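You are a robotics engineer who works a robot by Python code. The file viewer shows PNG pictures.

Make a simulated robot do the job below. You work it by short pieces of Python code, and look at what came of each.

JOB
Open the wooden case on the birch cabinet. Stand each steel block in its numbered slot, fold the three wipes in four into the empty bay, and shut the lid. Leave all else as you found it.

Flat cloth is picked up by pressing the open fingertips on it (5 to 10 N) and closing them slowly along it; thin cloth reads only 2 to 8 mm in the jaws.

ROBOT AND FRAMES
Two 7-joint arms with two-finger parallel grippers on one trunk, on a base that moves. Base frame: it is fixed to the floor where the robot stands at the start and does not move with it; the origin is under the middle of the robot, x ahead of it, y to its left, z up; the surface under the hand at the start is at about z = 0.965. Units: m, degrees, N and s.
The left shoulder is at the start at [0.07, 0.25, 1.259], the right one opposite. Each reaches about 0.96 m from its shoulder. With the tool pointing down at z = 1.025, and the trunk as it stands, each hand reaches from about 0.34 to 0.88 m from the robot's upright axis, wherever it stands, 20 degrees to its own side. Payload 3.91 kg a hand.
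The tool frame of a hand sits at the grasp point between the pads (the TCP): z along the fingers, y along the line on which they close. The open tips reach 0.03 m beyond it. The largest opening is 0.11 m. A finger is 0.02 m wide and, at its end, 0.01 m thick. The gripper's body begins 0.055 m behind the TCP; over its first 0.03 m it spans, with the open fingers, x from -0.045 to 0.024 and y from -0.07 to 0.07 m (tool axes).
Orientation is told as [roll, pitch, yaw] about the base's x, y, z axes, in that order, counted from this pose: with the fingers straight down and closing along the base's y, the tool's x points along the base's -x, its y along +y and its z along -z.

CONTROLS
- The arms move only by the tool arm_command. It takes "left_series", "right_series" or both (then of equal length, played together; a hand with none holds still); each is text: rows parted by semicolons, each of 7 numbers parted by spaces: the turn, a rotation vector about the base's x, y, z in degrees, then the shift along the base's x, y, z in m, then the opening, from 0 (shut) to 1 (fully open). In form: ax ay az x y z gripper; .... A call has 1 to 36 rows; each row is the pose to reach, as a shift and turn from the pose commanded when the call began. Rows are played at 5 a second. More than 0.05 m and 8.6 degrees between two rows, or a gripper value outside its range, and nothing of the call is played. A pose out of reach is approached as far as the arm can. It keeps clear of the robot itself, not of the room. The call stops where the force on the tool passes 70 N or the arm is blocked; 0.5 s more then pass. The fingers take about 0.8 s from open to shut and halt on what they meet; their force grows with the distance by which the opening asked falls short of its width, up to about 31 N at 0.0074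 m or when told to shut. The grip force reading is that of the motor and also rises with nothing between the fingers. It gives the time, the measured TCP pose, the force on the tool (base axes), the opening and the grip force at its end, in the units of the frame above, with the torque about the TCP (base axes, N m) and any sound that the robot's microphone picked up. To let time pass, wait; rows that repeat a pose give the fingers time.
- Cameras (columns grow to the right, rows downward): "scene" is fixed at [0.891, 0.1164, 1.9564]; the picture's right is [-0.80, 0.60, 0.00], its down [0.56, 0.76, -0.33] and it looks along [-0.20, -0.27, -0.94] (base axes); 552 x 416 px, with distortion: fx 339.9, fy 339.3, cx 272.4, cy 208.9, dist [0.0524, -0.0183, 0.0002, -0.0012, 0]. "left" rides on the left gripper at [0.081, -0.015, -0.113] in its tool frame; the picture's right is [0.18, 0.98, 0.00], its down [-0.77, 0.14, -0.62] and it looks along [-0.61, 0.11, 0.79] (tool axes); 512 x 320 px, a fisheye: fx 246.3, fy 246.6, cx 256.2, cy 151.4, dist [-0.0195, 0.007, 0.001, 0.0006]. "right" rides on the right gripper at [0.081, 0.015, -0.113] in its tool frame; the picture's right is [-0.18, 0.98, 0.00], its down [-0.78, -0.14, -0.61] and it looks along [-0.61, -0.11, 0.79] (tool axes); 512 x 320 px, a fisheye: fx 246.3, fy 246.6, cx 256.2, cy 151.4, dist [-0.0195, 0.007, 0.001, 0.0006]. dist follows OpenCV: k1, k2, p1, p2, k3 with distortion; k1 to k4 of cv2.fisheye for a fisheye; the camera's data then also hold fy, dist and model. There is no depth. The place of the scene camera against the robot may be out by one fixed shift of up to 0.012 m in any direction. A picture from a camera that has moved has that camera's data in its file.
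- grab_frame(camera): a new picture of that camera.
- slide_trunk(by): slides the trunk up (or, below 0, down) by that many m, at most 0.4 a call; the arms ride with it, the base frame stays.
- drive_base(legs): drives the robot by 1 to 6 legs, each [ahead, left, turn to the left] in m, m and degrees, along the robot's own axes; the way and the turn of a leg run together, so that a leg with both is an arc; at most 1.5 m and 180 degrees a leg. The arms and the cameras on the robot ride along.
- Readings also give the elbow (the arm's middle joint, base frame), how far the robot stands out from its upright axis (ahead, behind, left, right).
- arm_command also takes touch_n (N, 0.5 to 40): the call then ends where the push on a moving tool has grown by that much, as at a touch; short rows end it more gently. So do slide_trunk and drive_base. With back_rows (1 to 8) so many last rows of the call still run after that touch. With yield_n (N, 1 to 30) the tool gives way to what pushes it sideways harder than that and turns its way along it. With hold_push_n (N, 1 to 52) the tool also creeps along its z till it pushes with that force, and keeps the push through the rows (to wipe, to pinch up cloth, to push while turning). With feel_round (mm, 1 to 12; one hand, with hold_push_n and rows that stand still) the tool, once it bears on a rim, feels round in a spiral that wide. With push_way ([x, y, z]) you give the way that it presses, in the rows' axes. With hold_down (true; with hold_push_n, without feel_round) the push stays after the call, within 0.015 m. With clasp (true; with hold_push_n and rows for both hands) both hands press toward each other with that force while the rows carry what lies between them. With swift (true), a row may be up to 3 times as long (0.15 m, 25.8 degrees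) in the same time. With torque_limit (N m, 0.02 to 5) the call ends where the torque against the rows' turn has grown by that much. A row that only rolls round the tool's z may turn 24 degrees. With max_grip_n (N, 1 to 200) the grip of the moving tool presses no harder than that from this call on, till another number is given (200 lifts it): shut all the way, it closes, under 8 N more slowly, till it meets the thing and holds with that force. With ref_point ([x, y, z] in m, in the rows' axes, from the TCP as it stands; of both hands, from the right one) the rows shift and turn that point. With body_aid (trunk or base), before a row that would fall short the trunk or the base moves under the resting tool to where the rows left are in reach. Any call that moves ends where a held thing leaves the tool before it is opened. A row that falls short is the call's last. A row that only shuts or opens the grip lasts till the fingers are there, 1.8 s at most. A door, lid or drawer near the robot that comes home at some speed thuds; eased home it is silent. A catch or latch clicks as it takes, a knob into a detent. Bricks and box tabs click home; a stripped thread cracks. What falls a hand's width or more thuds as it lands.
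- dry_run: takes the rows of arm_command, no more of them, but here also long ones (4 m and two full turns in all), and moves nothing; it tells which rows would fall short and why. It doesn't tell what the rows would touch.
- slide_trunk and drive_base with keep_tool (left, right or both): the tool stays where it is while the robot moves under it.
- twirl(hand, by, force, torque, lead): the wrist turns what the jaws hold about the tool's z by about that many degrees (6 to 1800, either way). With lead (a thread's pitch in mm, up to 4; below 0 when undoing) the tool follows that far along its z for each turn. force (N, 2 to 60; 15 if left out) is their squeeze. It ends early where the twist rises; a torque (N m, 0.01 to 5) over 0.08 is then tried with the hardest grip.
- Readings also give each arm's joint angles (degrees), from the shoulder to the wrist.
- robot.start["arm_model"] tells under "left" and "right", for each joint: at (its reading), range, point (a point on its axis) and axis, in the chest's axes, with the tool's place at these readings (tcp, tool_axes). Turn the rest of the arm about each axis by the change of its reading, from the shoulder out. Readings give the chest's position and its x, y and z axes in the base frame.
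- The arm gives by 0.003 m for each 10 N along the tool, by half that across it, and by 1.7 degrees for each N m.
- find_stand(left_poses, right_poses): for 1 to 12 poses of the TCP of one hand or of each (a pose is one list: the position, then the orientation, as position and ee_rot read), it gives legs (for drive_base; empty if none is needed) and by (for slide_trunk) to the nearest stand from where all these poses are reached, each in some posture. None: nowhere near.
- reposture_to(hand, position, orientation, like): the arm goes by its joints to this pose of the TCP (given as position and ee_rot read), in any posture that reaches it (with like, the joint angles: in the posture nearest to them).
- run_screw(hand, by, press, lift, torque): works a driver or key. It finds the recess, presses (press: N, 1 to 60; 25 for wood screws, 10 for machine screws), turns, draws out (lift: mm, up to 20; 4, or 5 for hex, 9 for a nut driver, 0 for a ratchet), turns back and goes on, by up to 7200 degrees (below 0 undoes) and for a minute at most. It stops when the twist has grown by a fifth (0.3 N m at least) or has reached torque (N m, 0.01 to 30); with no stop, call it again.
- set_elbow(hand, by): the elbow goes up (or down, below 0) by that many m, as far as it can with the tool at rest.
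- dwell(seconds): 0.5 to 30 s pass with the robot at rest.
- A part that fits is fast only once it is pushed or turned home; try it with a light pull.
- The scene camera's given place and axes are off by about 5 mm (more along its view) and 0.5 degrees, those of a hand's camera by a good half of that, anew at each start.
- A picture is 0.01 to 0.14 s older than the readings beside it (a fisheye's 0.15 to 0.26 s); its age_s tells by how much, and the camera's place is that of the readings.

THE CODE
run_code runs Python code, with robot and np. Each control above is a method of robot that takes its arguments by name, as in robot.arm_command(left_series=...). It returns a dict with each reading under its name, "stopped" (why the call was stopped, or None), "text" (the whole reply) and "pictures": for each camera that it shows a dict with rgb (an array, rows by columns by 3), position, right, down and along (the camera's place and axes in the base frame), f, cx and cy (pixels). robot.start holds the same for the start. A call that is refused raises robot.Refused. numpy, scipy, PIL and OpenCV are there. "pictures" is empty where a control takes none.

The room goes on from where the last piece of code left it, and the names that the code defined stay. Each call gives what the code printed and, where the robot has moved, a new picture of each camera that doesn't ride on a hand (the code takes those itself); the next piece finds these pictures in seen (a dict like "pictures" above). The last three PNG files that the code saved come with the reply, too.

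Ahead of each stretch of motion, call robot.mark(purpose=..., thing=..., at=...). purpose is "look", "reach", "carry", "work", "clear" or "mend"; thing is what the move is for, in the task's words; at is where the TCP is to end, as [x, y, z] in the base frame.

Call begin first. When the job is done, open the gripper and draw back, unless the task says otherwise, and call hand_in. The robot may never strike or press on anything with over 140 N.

Request:
begin()

```text
The code runs in /workdir/runs/start0.
time_s: 0.0
left_position: [0.6819, 0.1658, 1.1305]
left_ee_rot: [0.1, 0.2, 0.3]
left_force: [0.0, 0.0, 0.0]
left_torque: [0.0, 0.0, 0.0]
left_opening: 0.11
left_finger_force: 0.0
left_joint angles: [92.8, 30.3, -84.7, 80.0, 91.1, -97.0, 50.2]
left_elbow: [0.4251, 0.434, 1.278]
right_position: [0.5619, -0.374, 1.2236]
right_ee_rot: [-0.2, -0.1, -0.2]
right_force: [0.0, 0.0, 0.0]
right_torque: [0.0, 0.0, 0.0]
right_opening: 0.11
right_finger_force: 0.0
right_joint angles: [118.4, 60.4, -103.8, 100.2, -74.8, 98.3, -140.6]
right_elbow: [0.2612, -0.5881, 1.357]
trunk travel left (down, up): [-0.694, 0.246]
robot x, y, heading: [-0.0015, 0.0011, -0.1]
stands out: [0.74, 0.29, 0.51, 0.67]
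chest position: [0.0053, -0.001, 1.2593]
chest axes: [[1.0, 0.0, -0.0042], [0.0, 1.0, 0.0008], [0.0042, -0.0008, 1.0]]
at 0 s; pictures: scene
```

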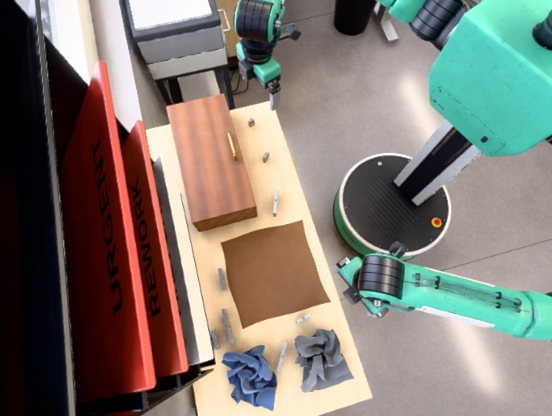

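```python
import cv2, json
from PIL import Image
print(robot.start.keys())
print(robot.start['text'])
print(robot.start['arm_model'])
def save(img,name,scale=1,crop=None):
    if isinstance(img,dict): img=img['rgb']
    img=np.asarray(img)
    if crop: 
        x0,y0,x1,y1=crop; img=img[y0:y1,x0:x1]
    if scale!=1: img=cv2.resize(img,None,fx=scale,fy=scale,interpolation=cv2.INTER_CUBIC)
    Image.fromarray(img).save(name)
s=robot.start['pictures']['scene']
print({k:v for k,v in s.items() if k!='rgb'})
save(s,'s.png',4,(130,70,400,416))
l=robot.grab_frame(camera='left'); r=robot.grab_frame(camera='right')
print(l['text'])
L0=l['pictures']['left'];R0=r['pictures']['right']
print({k:v for k,v in L0.items() if k!='rgb'})
save(L0,'l.png',2.5);save(R0,'r.png',2.5)
```

```text
dict_keys(['stopped', 'text', 'time_s', 'left_position', 'left_ee_rot', 'left_force', 'left_torque', 'left_opening', 'left_finger_force', 'left_joint angles', 'left_elbow', 'right_position', 'right_ee_rot', 'right_force', 'right_torque', 'right_opening', 'right_finger_force', 'right_joint angles', 'right_elbow', 'trunk travel left (down, up)', 'robot x, y, heading', 'stands out', 'chest position', 'chest axes', 'pictures', 'arm_model'])
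time_s: 0.0
left_position: [0.6819, 0.1658, 1.1305]
left_ee_rot: [0.1, 0.2, 0.3]
left_force: [0.0, 0.0, 0.0]
left_torque: [0.0, 0.0, 0.0]
left_opening: 0.11
left_finger_force: 0.0
left_joint angles: [92.8, 30.3, -84.7, 80.0, 91.1, -97.0, 50.2]
left_elbow: [0.4251, 0.434, 1.278]
right_position: [0.5619, -0.374, 1.2236]
right_ee_rot: [-0.2, -0.1, -0.2]
right_force: [0.0, 0.0, 0.0]
right_torque: [0.0, 0.0, 0.0]
right_opening: 0.11
right_finger_force: 0.0
right_joint angles: [118.4, 60.4, -103.8, 100.2, -74.8, 98.3, -140.6]
right_elbow: [0.2612, -0.5881, 1.357]
trunk travel left (down, up): [-0.694, 0.246]
robot x, y, heading: [-0.0015, 0.0011, -0.1]
stands out: [0.74, 0.29, 0.51, 0.67]
chest position: [0.0053, -0.001, 1.2593]
chest axes: [[1.0, 0.0, -0.0042], [0.0, 1.0, 0.0008], [0.0042, -0.0008, 1.0]]
{'left': {'at': [92.76, 30.27, -84.73, 80.01, 91.08, -96.98, 50.22], 'range': [[-66.0, 170.0], [-23.0, 147.0], [-147.0, 147.0], [2.0, 144.0], [-164.0, 164.0], [-115.0, 115.0], [-172.0, 172.0]], 'point': [[0.0647, 0.1754, 0.0005], [0.0647, 0.251, 0.0004], [0.1682, 0.3115, 0.0058], [0.4196, 0.4355, 0.0207], [0.5105, 0.3585, 0.0359], [0.6712, 0.1674, 0.0673], [0.6715, 0.1674, 0.0123]], 'axis': [[0.0, -1.0, 0.0008], [-0.0523, 0.0008, 0.9986], [-0.8625, -0.5041, -0.0448], [0.0984, -0.0802, -0.9919], [-0.6386, 0.7594, -0.1247], [-0.7649, -0.6441, -0.0048], [-0.0057, -0.0007, 1.0]], 'slides': [False, False, False, False, False, False, False], 'tcp': [0.6723, 0.1675, -0.1227], 'tool_axes': [[-1.0, -0.0055, -0.0057], [-0.0055, 1.0, 0.0007], [0.0057, 0.0007, -1.0]]}, 'right': {'at': [118.41, 60.45, -103.85, 100.23, -74.83, 98.33, -140.65], 'range': [[-66.0, 170.0], [-23.0, 147.0], [-147.0, 147.0], [2.0, 144.0], [-164.0, 164.0], [-115.0, 115.0], [-172.0, 172.0]], 'point': [[0.0647, -0.1734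, 0.0007], [0.0647, -0.249, 0.0008], [0.1167, -0.3534, 0.0293], [0.255, -0.5873, 0.0996], [0.3572, -0.5286, 0.1226], [0.5498, -0.3711, 0.1602], [0.5503, -0.3714, 0.1052]], 'axis': [[0.0, -1.0, 0.0008], [0.4795, -0.0007, -0.8775], [0.4328, -0.8697, 0.2372], [-0.2828, 0.1188, 0.9518], [0.7655, 0.6259, 0.1493], [-0.6318, 0.775, -0.0095], [0.0094, -0.0045, -0.9999]], 'slides': [False, False, False, False, False, False, False], 'tcp': [0.5515, -0.372, -0.0298], 'tool_axes': [[-1.0, 0.0028, -0.0095], [0.0028, 1.0, -0.0045], [0.0094, -0.0045, -0.9999]]}}
{'position': array([0.891 , 0.1164, 1.9564]), 'right': array([-0.8019,  0.5975,  0.    ]), 'down': array([ 0.5633,  0.7559, -0.3335]), 'along': array([-0.1993, -0.2674, -0.9427]), 'f': 339.9, 'cx': 272.4, 'cy': 208.9, 'fy': 339.3, 'dist': array([ 0.0524, -0.0183,  0.0002, -0.0012,  0.    ]), 'model': 'radial', 'age_s': 0.035}
taken
{'position': array([0.6009, 0.1502, 1.243 ]), 'right': array([-0.1834,  0.983 ,  0.0036]), 'down': array([0.776 , 0.1425, 0.6145]), 'along': array([ 0.6034,  0.1155, -0.789 ]), 'f': 246.3, 'cx': 256.2, 'cy': 151.4, 'fy': 246.6, 'dist': array([-0.0195,  0.007 ,  0.001 ,  0.0006]), 'model': 'fisheye', 'age_s': 0.246}
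at 0 s; pictures: s.png, l.png, r.png
```

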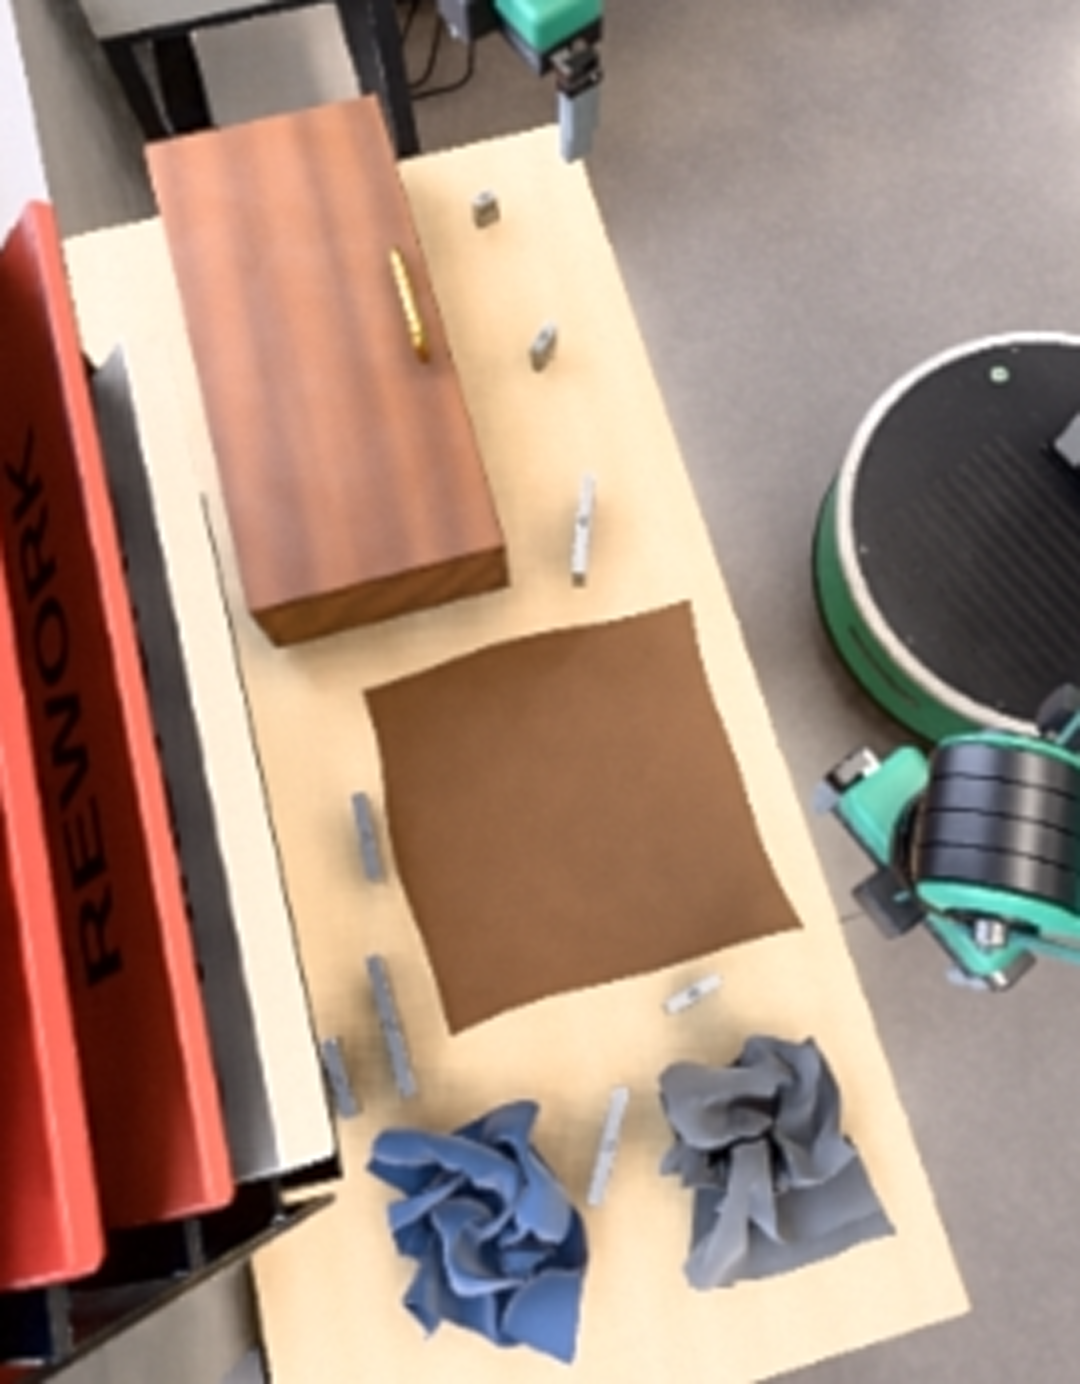

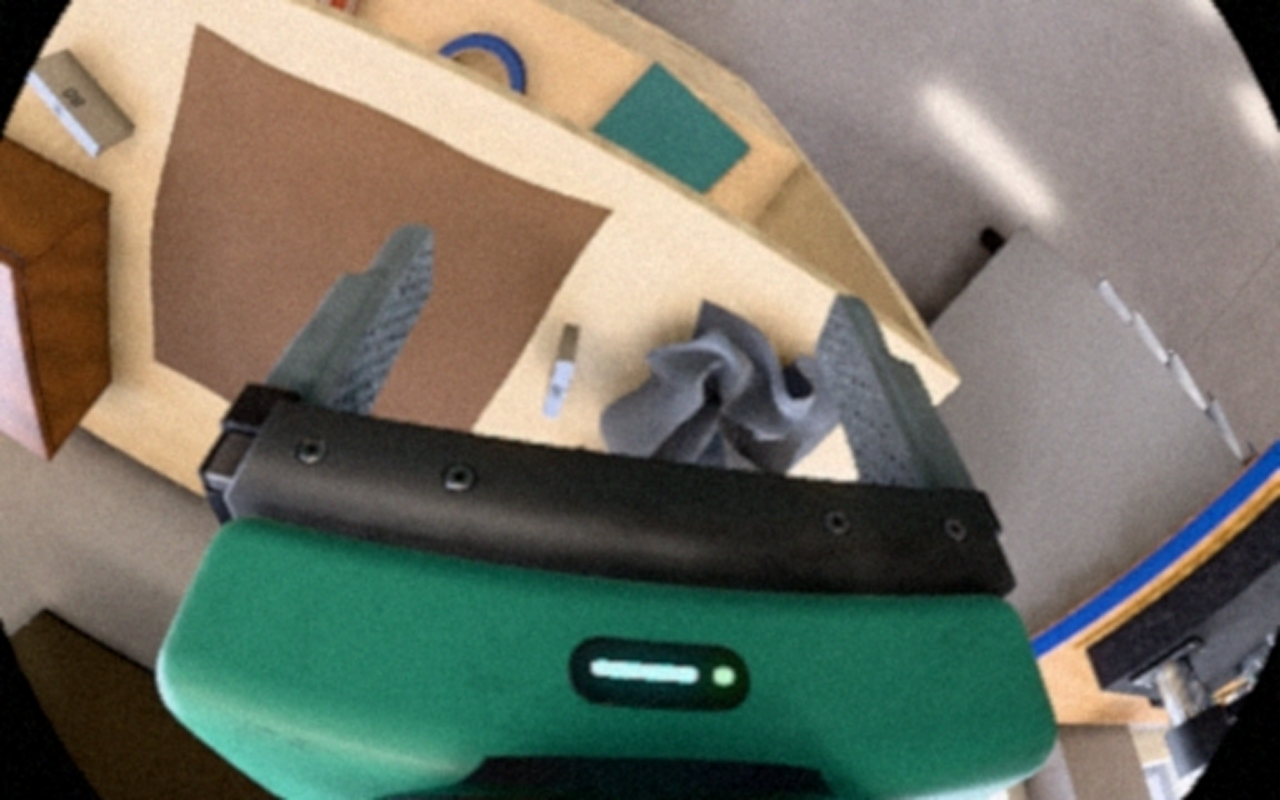

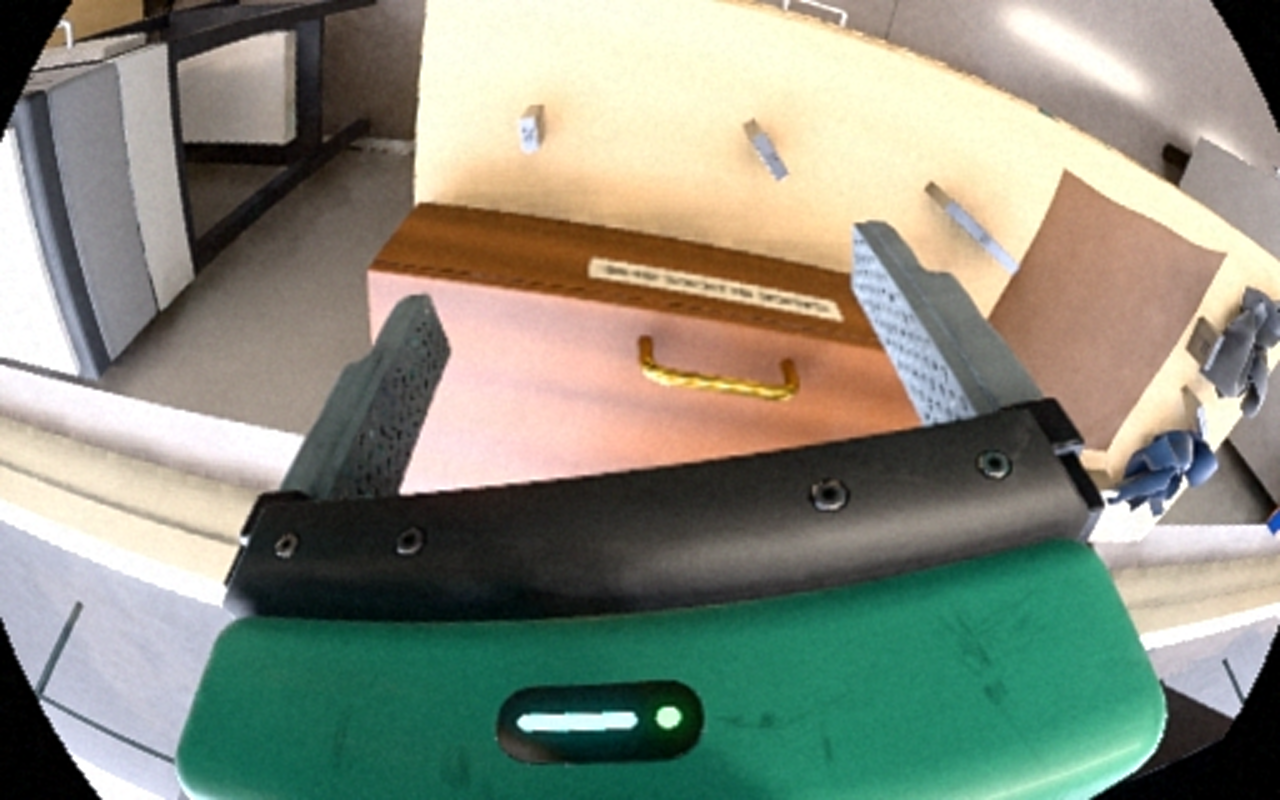

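```python
from scipy.spatial.transform import Rotation as Rot
np.set_printoptions(precision=4,suppress=True,linewidth=160)
def Kmat(c): return np.array([[c['f'],0,c['cx']],[0,c.get('fy',c['f']),c['cy']],[0,0,1.]])
def Rcam(c):
    M=np.array([c['right'],c['down'],c['along']],float).T
    u,_,vt=np.linalg.svd(M); return u@vt
def ray(c,px):
    p=np.array(px,float).reshape(-1,1,2)
    if c['model']=='fisheye': n=cv2.fisheye.undistortPoints(p,Kmat(c),np.array(c['dist'],float))
    else: n=cv2.undistortPoints(p,Kmat(c),np.array(c['dist'],float))
    n=n.reshape(-1,2); d=np.c_[n,np.ones(len(n))]@Rcam(c).T
    d/=np.linalg.norm(d,axis=1)[:,None]
    return d if np.ndim(px)>1 else d[0]
def onz(c,px,z):
    d=ray(c,px); p=np.array(c['position'])
    t=(z-p[2])/d[...,2]
    return p+d*np.asarray(t)[...,None]
def proj(c,P):
    P=np.array(P,float); sh=P.shape
    Q=(P.reshape(-1,3)-c['position'])@Rcam(c)
    K=Kmat(c);D=np.array(c['dist'],float)
    if c['model']=='fisheye':
        r=np.hypot(Q[:,0],Q[:,1]); th=np.arctan2(r,Q[:,2])
        td=th*(1+D[0]*th**2+D[1]*th**4+D[2]*th**6+D[3]*th**8)
        x=Q[:,0]/np.maximum(r,1e-9)*td;y=Q[:,1]/np.maximum(r,1e-9)*td
    else:
        x=Q[:,0]/Q[:,2];y=Q[:,1]/Q[:,2];r2=x*x+y*y
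        k=1+D[0]*r2+D[1]*r2**2+D[4]*r2**3
        x,y=x*k+2*D[2]*x*y+D[3]*(r2+2*x*x), y*k+D[2]*(r2+2*y*y)+2*D[3]*x*y
    return np.c_[K[0,0]*x+K[0,2],K[1,1]*y+K[1,2]].reshape(sh[:-1]+(2,))
def tri(*obs):
    A=np.zeros((3,3));b=np.zeros(3)
    for c,px in obs:
        d=ray(c,px);M=np.eye(3)-np.outer(d,d);A+=M;b+=M@c['position']
    P=np.linalg.solve(A,b)
    return P,[float(np.round(np.linalg.norm(np.cross(P-c['position'],ray(c,px))),4)) for c,px in obs]
def ortho(c,z,x0,x1,y0,y1,res=0.001,grid=0.05,name=None):
    # up = +x, left = +y
    xs=np.arange(x1,x0,-res);ys=np.arange(y1,y0,-res)
    X,Y=np.meshgrid(xs,ys,indexing='ij')
    uv=proj(c,np.dstack([X,Y,np.full_like(X,z)])).astype(np.float32)
    im=cv2.remap(np.asarray(c['rgb']),uv[...,0],uv[...,1],cv2.INTER_CUBIC)
    if grid:
        ov=im.copy()
        for gx in np.arange(np.ceil(x0/grid)*grid,x1,grid):
            i=int(round((x1-gx)/res));cv2.line(ov,(0,i),(im.shape[1],i),(0,255,255),1)
        for gy in np.arange(np.ceil(y0/grid)*grid,y1,grid):
            j=int(round((y1-gy)/res));cv2.line(ov,(j,0),(j,im.shape[0]),(0,255,255),1)
        im=cv2.addWeighted(ov,0.3,im,0.7,0)
        for gx in np.arange(np.ceil(x0/grid)*grid,x1,grid):
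            i=int(round((x1-gx)/res));cv2.putText(im,'%.2f'%gx,(2,i-2),0,0.4,(255,0,0),1)
        for gy in np.arange(np.ceil(y0/grid)*grid,y1,grid):
            j=int(round((y1-gy)/res));cv2.putText(im,'%.2f'%gy,(j+2,12),0,0.4,(255,0,0),1)
    if name: Image.fromarray(im).save(name)
    return im
def avg(cam,n=6):
    ps=[robot.grab_frame(camera=cam)['pictures'][cam] for _ in range(n)]
    c=dict(ps[-1]); c['rgb']=np.clip(np.mean([p['rgb'].astype(float) for p in ps],0)+.5,0,255).astype(np.uint8)
    return c
S0=avg('scene');L0=avg('left');R0=avg('right')
ortho(S0,0.965,0.35,1.05,-0.65,0.65,name='s.png');
ortho(L0,0.965,0.35,1.05,-0.65,0.65,name='l.png');
ortho(R0,0.965,0.35,1.05,-0.65,0.65,name='r.png');
```

```text
at 0 s; pictures: s.png, l.png, r.png
```

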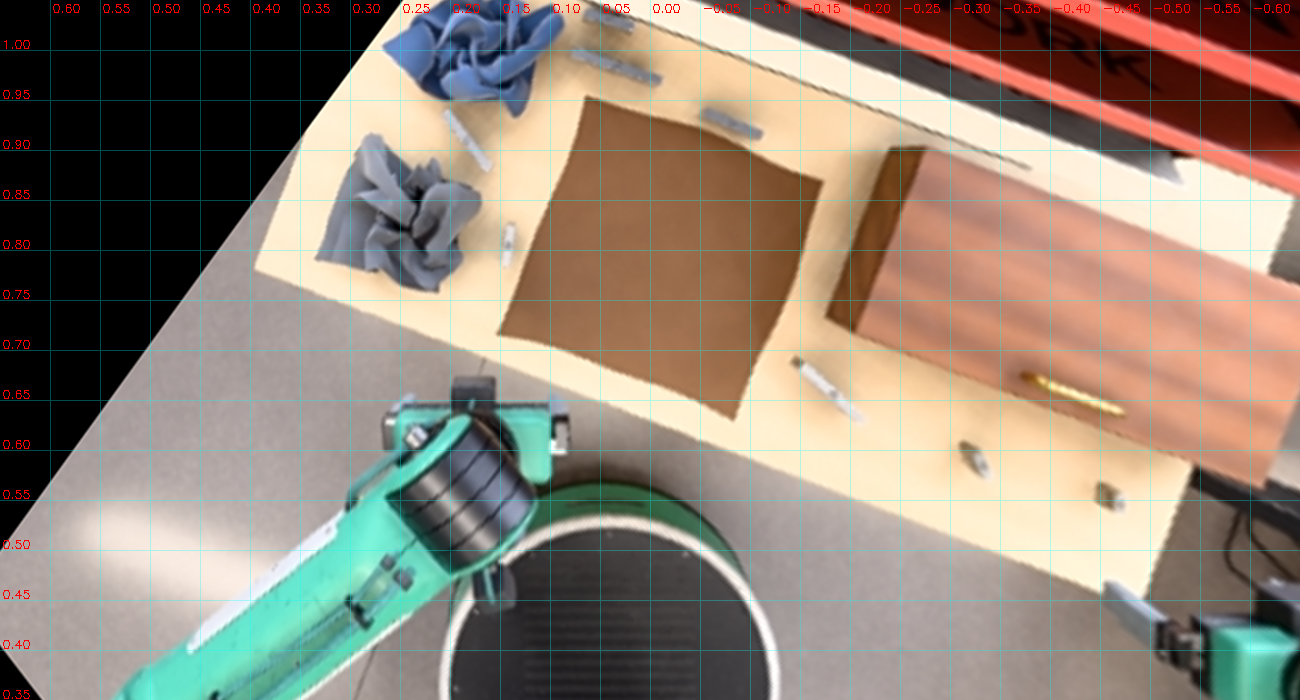

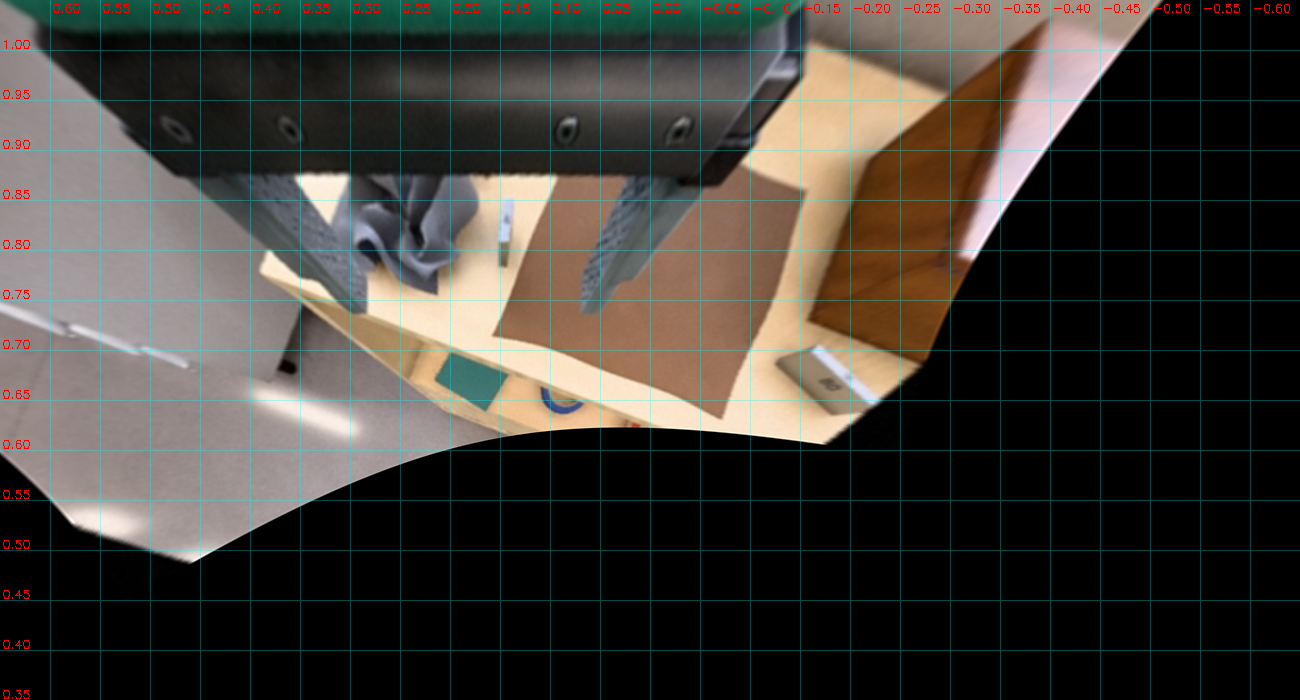

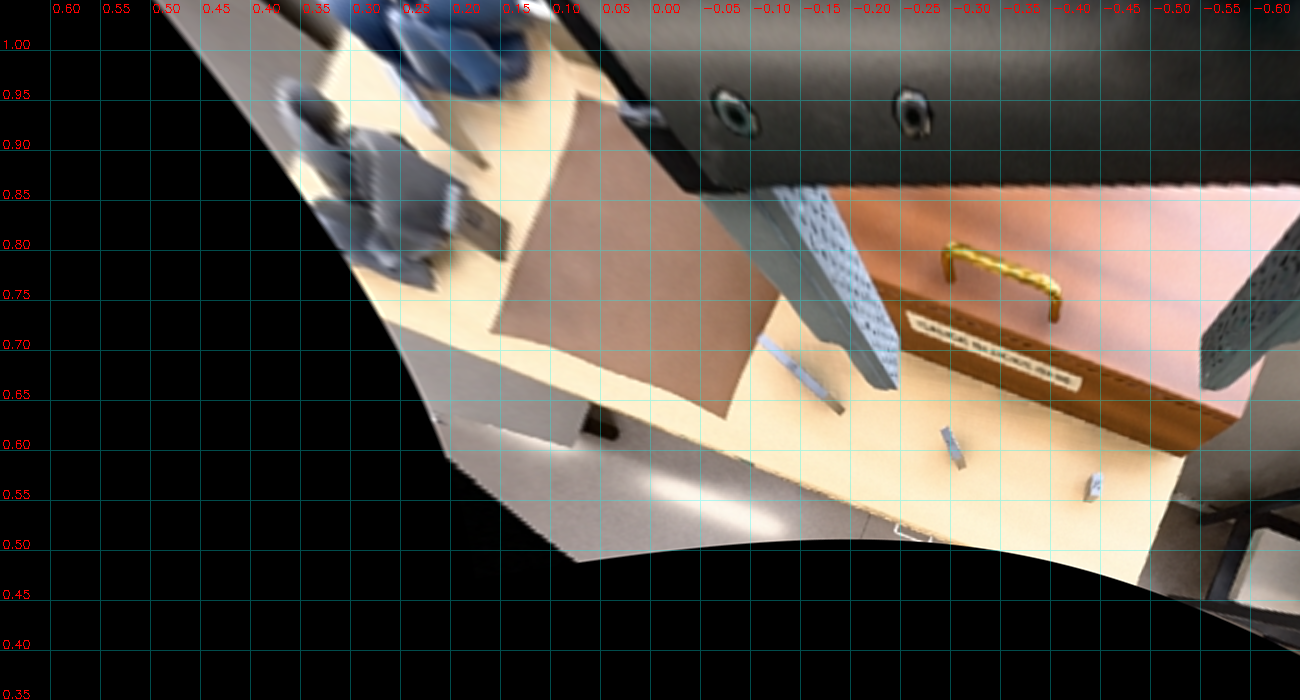

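```python
def zoom(c,name,crop,scale,step=10):
    x0,y0,x1,y1=crop
    im=np.asarray(c['rgb'])[y0:y1,x0:x1]
    im=cv2.resize(im,None,fx=scale,fy=scale,interpolation=cv2.INTER_CUBIC)
    im=np.ascontiguousarray(im)
    for x in range(int(np.ceil(x0/step)*step),x1,step):
        j=int((x-x0+.5)*scale);cv2.line(im,(j,0),(j,8),(255,0,0),1);cv2.putText(im,str(x),(j-12,20),0,0.4,(255,0,0),1)
    for y in range(int(np.ceil(y0/step)*step),y1,step):
        j=int((y-y0+.5)*scale);cv2.line(im,(0,j),(8,j),(255,0,0),1);cv2.putText(im,str(y),(10,j+4),0,0.4,(255,0,0),1)
    if name: Image.fromarray(im).save(name)
    return im
def unz(p,crop,scale): 
    return (np.array(p,float)+.5)/scale-.5+np.array(crop[:2])
zoom(S0,'s.png',(0,0,552,416),2.5,50)
zoom(S0,'s2.png',(150,85,310,245),7)
zoom(R0,'r.png',(130,20,512,210),4,20);
```

```text
at 0 s; pictures: s.png, s2.png, r.png
```

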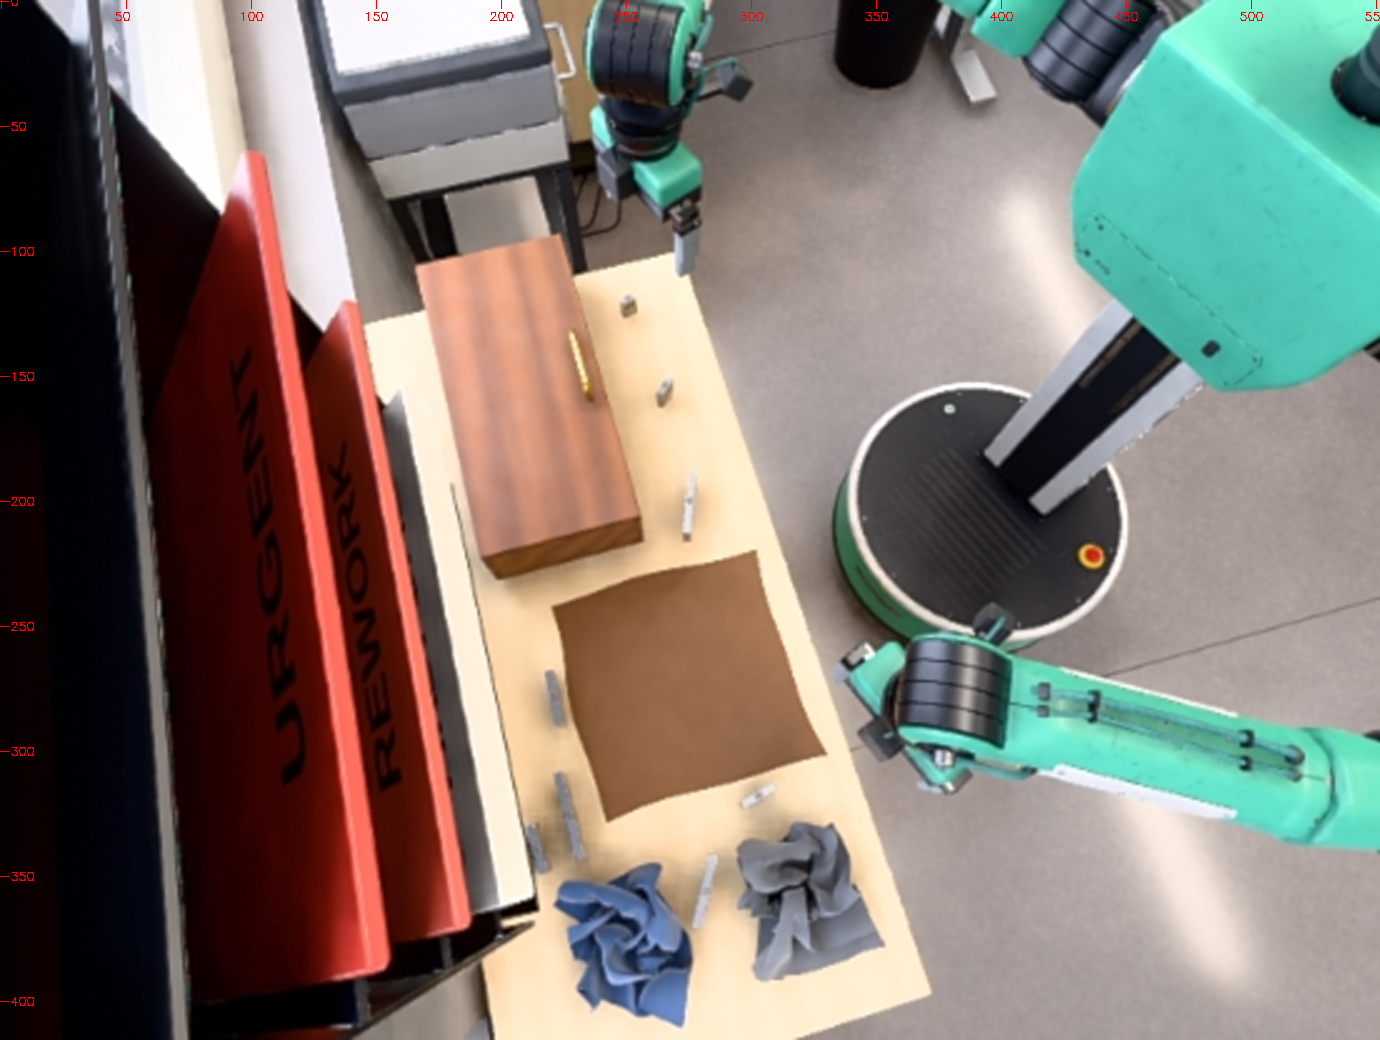

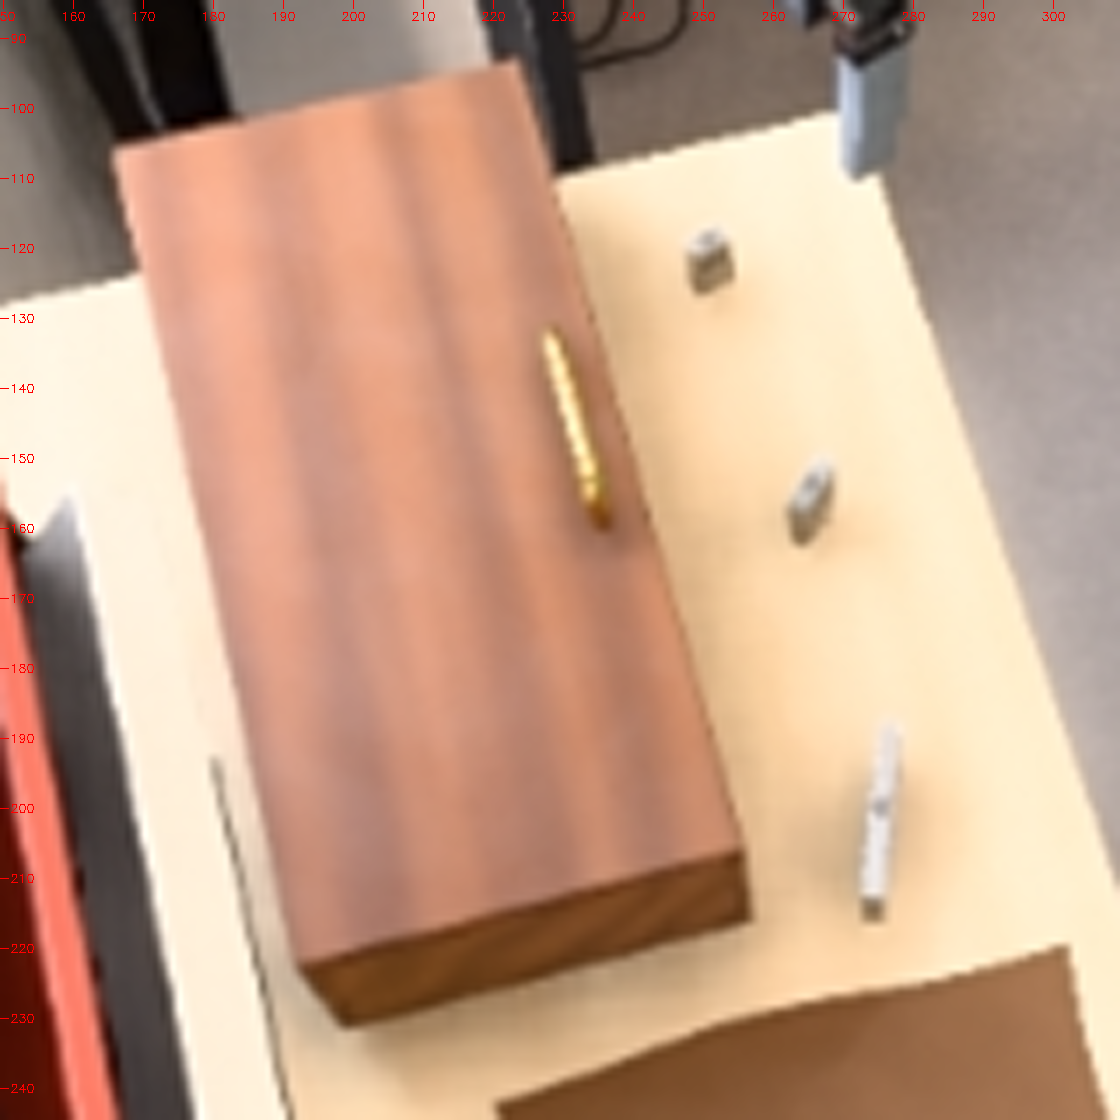

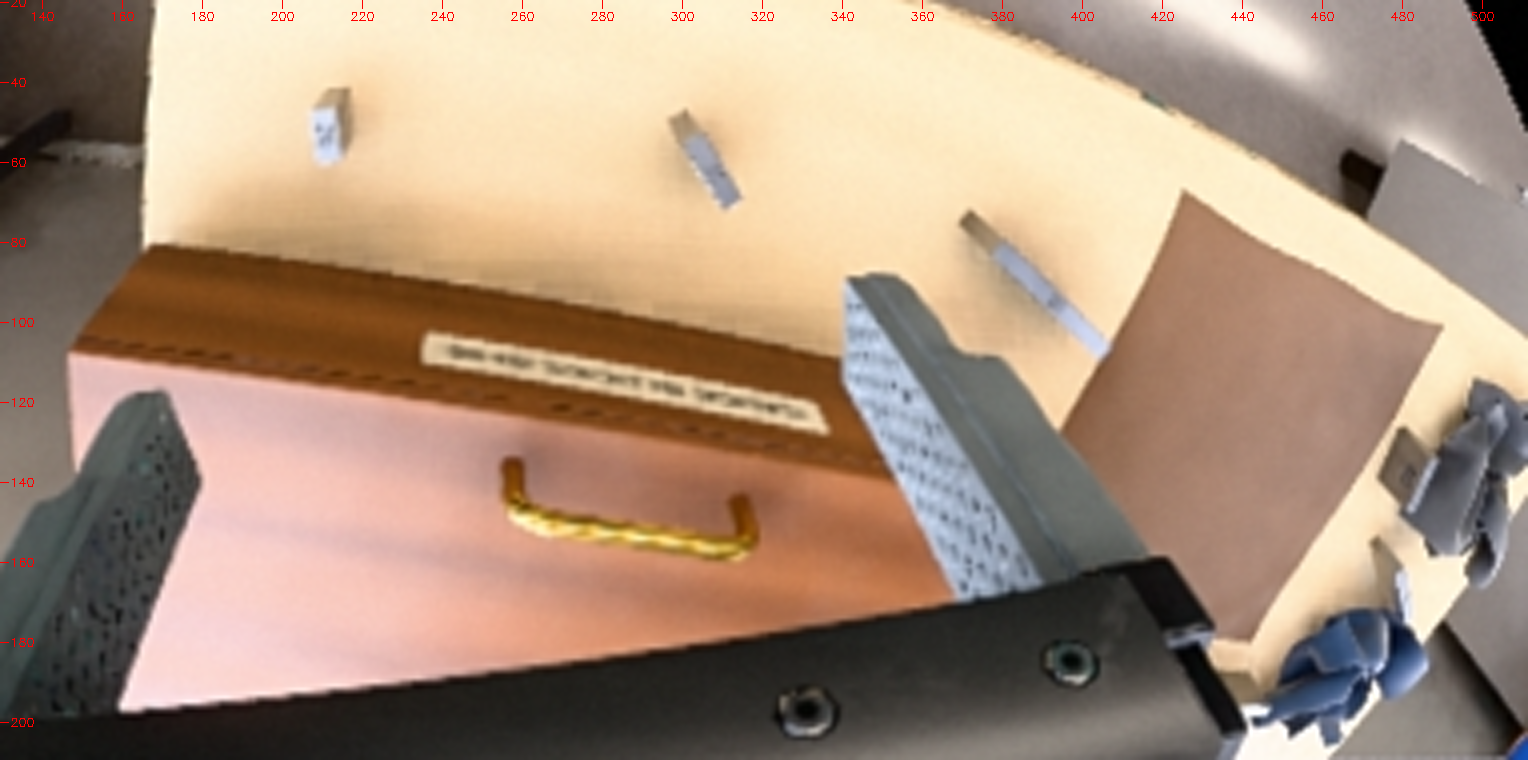

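```python
zs=lambda p: unz(p,(150,85),7); zr=lambda p: unz(p,(130,20),4); zl=lambda p: unz(p,(0,0),2.5); zS=lambda p: unz(p,(0,0),2.5)
print('cloth near right',tri((S0,zs((1069,944))),(R0,zr((1184,188))),(L0,zl((197,23)))), tri((R0,zr((1184,188))),(L0,zl((197,23)))))
print('cloth near left',tri((S0,zS((827,755))),(R0,zr((1444,325))),(L0,zl((612,211)))),tri((R0,zr((1444,325))),(L0,zl((612,211)))))
print('cloth far right',tri((S0,zs((496,1103))),(L0,zl((154,358)))))
print('lid front right top',tri((S0,zs((517,59))),(R0,zr((68,352)))))
print('lid front left top',tri((S0,zs((745,848))),(L0,zl((20,265)))))
print('lid back left top',tri((S0,zs((299,962))),(L0,zl((50,460)))))
print('case front left bottom',tri((S0,zs((752,920))),(L0,zl((110,192)))))
print('case back left bottom',tri((S0,zs((345,1027))),(L0,zl((110,382)))))
print('handle right top',tri((S0,zs((552,336))),(R0,zr((517,512)))))
print('handle left top',tri((S0,zs((594,497))),(R0,zr((745,546)))))
print('handle left foot',tri((S0,zs((601,520))),(R0,zr((739,502)))))
for n,p in dict(fr=(517,59),fl=(745,848),bl=(299,962),br=(113,150)).items(): print(n,onz(S0,zs(p),1.035))
print(onz(R0,zr((150,245)),0.965))
zoom(L0,'l.png',(0,0,256,200),5,20);
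```

```text
cloth near right (array([ 0.6298, -0.0769,  0.9647]), [0.0059, 0.0024, 0.0048]) (array([ 0.6309, -0.0725,  0.9628]), [0.0001, 0.0001])
cloth near left (array([0.7154, 0.1566, 0.9673]), [0.0021, 0.0008, 0.0019]) (array([0.7151, 0.158 , 0.967 ]), [0.0009, 0.0009])
cloth far right (array([ 0.8703, -0.1749,  0.9498]), [0.003, 0.003])
lid front right top (array([ 0.594 , -0.5347,  1.0622]), [0.0045, 0.0045])
lid front left top (array([ 0.7346, -0.1749,  1.0425]), [0.0058, 0.0058])
lid back left top (array([ 0.9042, -0.2414,  1.0448]), [0.0044, 0.0044])
case front left bottom (array([ 0.7337, -0.1764,  0.9505]), [0.0035, 0.0035])
case back left bottom (array([ 0.9044, -0.2418,  0.9517]), [0.0035, 0.0035])
handle right top (array([ 0.668 , -0.3932,  1.0894]), [0.0034, 0.0034])
handle left top (array([ 0.6962, -0.3211,  1.0889]), [0.0036, 0.0036])
handle left foot (array([ 0.6947, -0.32  ,  1.068 ]), [0.0048, 0.0048])
fr [ 0.5847 -0.5603  1.035 ]
fl [ 0.7283 -0.1811  1.035 ]
bl [ 0.9013 -0.2487  1.035 ]
br [ 0.7604 -0.6273  1.035 ]
[ 0.5931 -0.5317  0.965 ]
at 0 s; pictures: l.png
```

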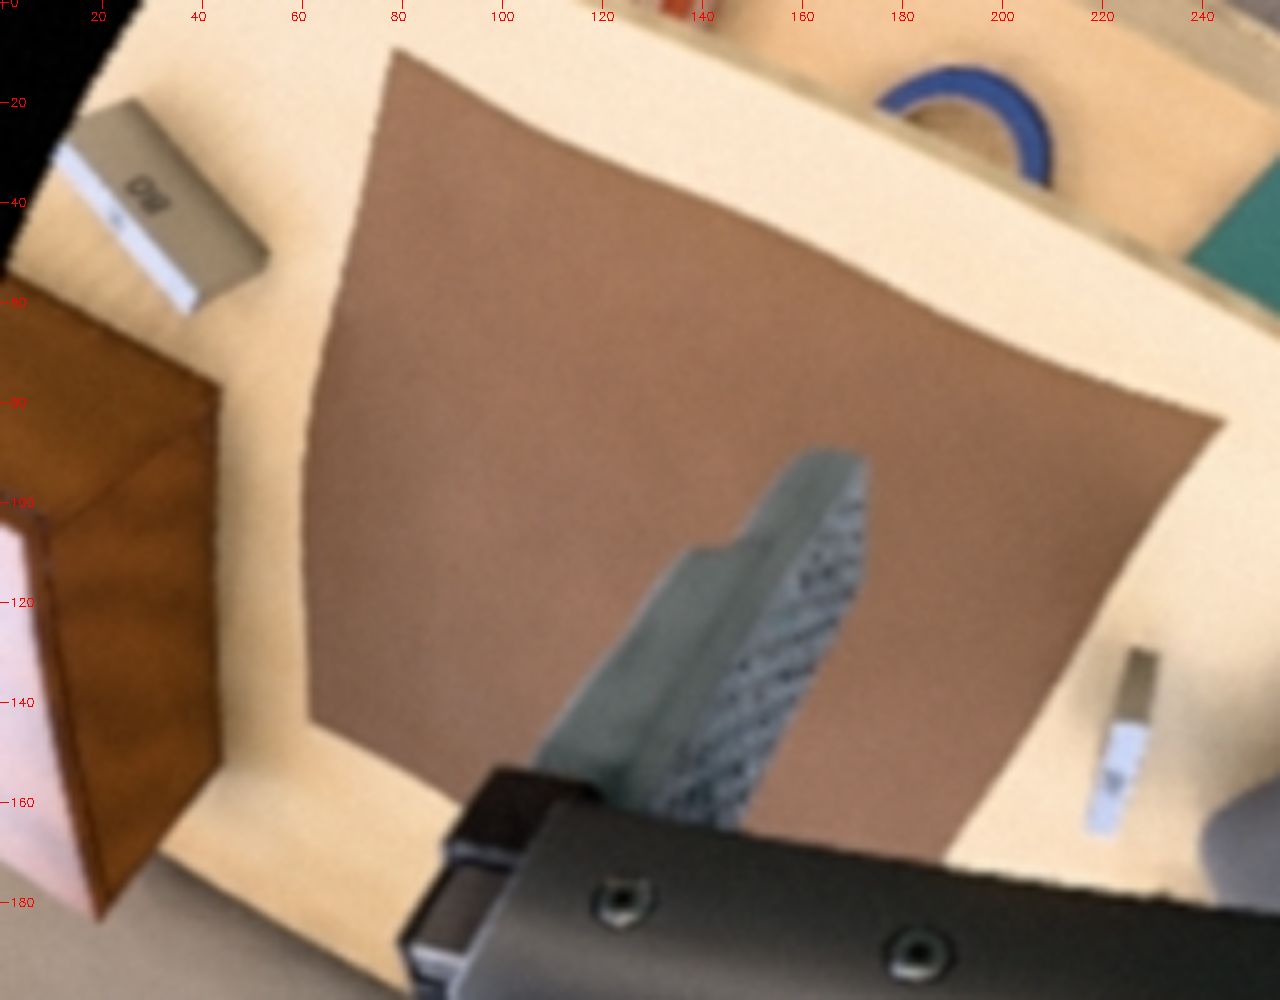

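```python
from scipy.optimize import least_squares
zl5=lambda p: unz(p,(0,0),5)
obs={
 'c_nr':[('S',zs((1069,944))),('R',zr((1184,188))),('L',zl5((394,46)))],
 'c_nl':[('S',zS((827,755))),('R',zr((1444,325))),('L',zl5((1229,422)))],
 'c_fr':[('S',zs((496,1103))),('L',zl5((309,718)))],
 'c_fl':[('S',zS((608,822))),('R',zr((1250,640)))],
 'fr_t':[('S',zs((517,59))),('R',zr((68,352)))],
 'fl_t':[('S',zs((745,848))),('L',zl5((25,534)))],
 'bl_t':[('S',zs((299,962))),('L',zl5((99,922)))],
 'fl_b':[('S',zs((752,920))),('L',zl5((221,385)))],
 'bl_b':[('S',zs((345,1027))),('L',zl5((223,765)))],
 'h_r':[('S',zs((552,336))),('R',zr((517,512)))],
 'h_l':[('S',zs((594,497))),('R',zr((745,546)))],
 'tab_nl':[('S',zS((931,993))),('L',zl((960,381)))],
 'b20':[('S',zs((708,243))),('R',zr((327,136)))],
 'b30':[('S',zs((812,485))),('R',zr((712,172)))],
 'b80':[('S',zs((880,805))),('R',zr((1051,304))),('L',zl5((118,221)))],
 'b40':[('S',zS((758,796))),('L',zl5((1114,780)))],
}
ontab=['c_nr','c_nl','c_fr','c_fl','fl_b','bl_b','tab_nl']
def adj(c,p):
    c=dict(c);R=Rot.from_rotvec(p[3:6]).as_matrix()@Rcam(c)
    c['position']=np.array(c['position'])+p[:3];c['right'],c['down'],c['along']=R.T
    return c
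names=list(obs)
C0={'S':S0,'L':L0,'R':R0}
P0=np.array([tri(*[(C0[k],p) for k,p in obs[n]])[0] for n in names])
def res(x):
    C={'S':adj(S0,x[0:6]),'L':adj(L0,x[6:12]),'R':adj(R0,x[12:18])}
    zt=x[18];P=x[19:].reshape(-1,3);r=[]
    for n,p in zip(names,P):
        for k,px in obs[n]: r+=list((proj(C[k],p)-px)/0.5)
        if n in ontab: r.append((p[2]-zt-(0.001 if n[0]=='c' else 0))/0.0005)
    r+=list(x[0:3]/0.008)+list(x[3:6]/0.006)
    for o in (6,12): r+=list(x[o:o+3]/0.003)+list(x[o+3:o+6]/0.006)
    r.append((zt-0.965)/0.003)
    return np.array(r)
sol=least_squares(res,np.r_[np.zeros(18),0.965,P0.ravel()],loss='soft_l1')
x=sol.x;print(x[:6],x[6:12],x[12:18],x[18],np.sqrt(np.mean(sol.fun**2)))
PT=dict(zip(names,x[19:].reshape(-1,3)))
for n in names: print(n,PT[n])
SC=x[:6].copy()
def scn(n=4): return adj(avg('scene',n),SC)
S0c=adj(S0,SC)
zt=PT['fr_t'][2]
for n,p in dict(fr=(517,59),fl=(745,848),bl=(299,962),br=(113,150)).items(): print(n,onz(S0c,zs(p),1.058))
d=PT['fl_t']-PT['fr_t'];print(np.degrees(np.arctan2(-d[0],d[1])),np.linalg.norm(d))
```

```text
[ 0.0009  0.0016 -0.0077  0.002   0.0004 -0.0031] [-0.0014  0.0009  0.0079 -0.003  -0.0036 -0.0014] [ 0.0012 -0.0012 -0.0014 -0.0003 -0.0008  0.0011] 0.9642556034860857 0.40778085662746183
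c_nr [ 0.6307 -0.0771  0.9654]
c_nl [0.7177 0.1591 0.9652]
c_fr [ 0.8674 -0.1668  0.9651]
c_fl [0.9538 0.0692 0.9653]
fr_t [ 0.5944 -0.5312  1.0598]
fl_t [ 0.7337 -0.1669  1.0589]
bl_t [ 0.9008 -0.2324  1.0581]
fl_b [ 0.7335 -0.1684  0.9642]
bl_b [ 0.9018 -0.2334  0.9643]
h_r [ 0.6694 -0.3914  1.0849]
h_l [ 0.6978 -0.3187  1.0841]
tab_nl [0.7838 0.398  0.9643]
b20 [ 0.56   -0.4391  0.9976]
b30 [ 0.5968 -0.3078  0.9992]
b80 [ 0.666  -0.1661  0.9991]
b40 [0.8094 0.1445 0.9982]
fr [ 0.5938 -0.5326  1.058 ]
fl [ 0.7335 -0.1672  1.058 ]
bl [ 0.9004 -0.233   1.058 ]
br [ 0.7633 -0.5977  1.058 ]
-20.915003661920775 0.3900992528922035
at 0 s; pictures: none, as the robot has not moved
```

```python
YAW=-21.1
Rc=Rot.from_euler('z',YAW,degrees=True).as_matrix()
U,V,Z=Rc.T
def toC(p): return np.asarray(p,float)@Rc
def toB(p): return np.asarray(p,float)@Rc.T
def camC(c):
    c=dict(c)
    for k in ('position','right','down','along'): c[k]=toC(c[k])
    return c
for n in names: print(n,toC(PT[n]))
print(toC(onz(S0c,zs((113,150)),1.0585)), toC(S0c['position']))
ortho(camC(S0c),0.965,0.5,1.1,-0.4,0.75,res=0.0008,name='s.png');
zoom(R0,'r.png',(0,0,512,320),3,20);
zoom(L0,'l.png',(0,0,512,320),3,20);
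```

```text
c_nr [0.6162 0.1551 0.9654]
c_nl [0.6123 0.4068 0.9652]
c_fr [0.8693 0.1567 0.9651]
c_fl [0.865  0.4079 0.9653]
fr_t [ 0.7458 -0.2816  1.0598]
fl_t [0.7446 0.1085 1.0589]
bl_t [0.9241 0.1074 1.0581]
fl_b [0.7449 0.107  0.9642]
bl_b [0.9254 0.1069 0.9643]
h_r [ 0.7654 -0.1242  1.0849]
h_l [ 0.7658 -0.0461  1.0841]
tab_nl [0.588  0.6534 0.9643]
b20 [ 0.6805 -0.2081  0.9976]
b30 [ 0.6676 -0.0723  0.9992]
b80 [0.6812 0.0848 0.9991]
b40 [0.7032 0.4262 0.9982]
[ 0.9272 -0.2824  1.0585] [0.7896 0.4311 1.9487]
at 0 s; pictures: s.png, r.png, l.png
```

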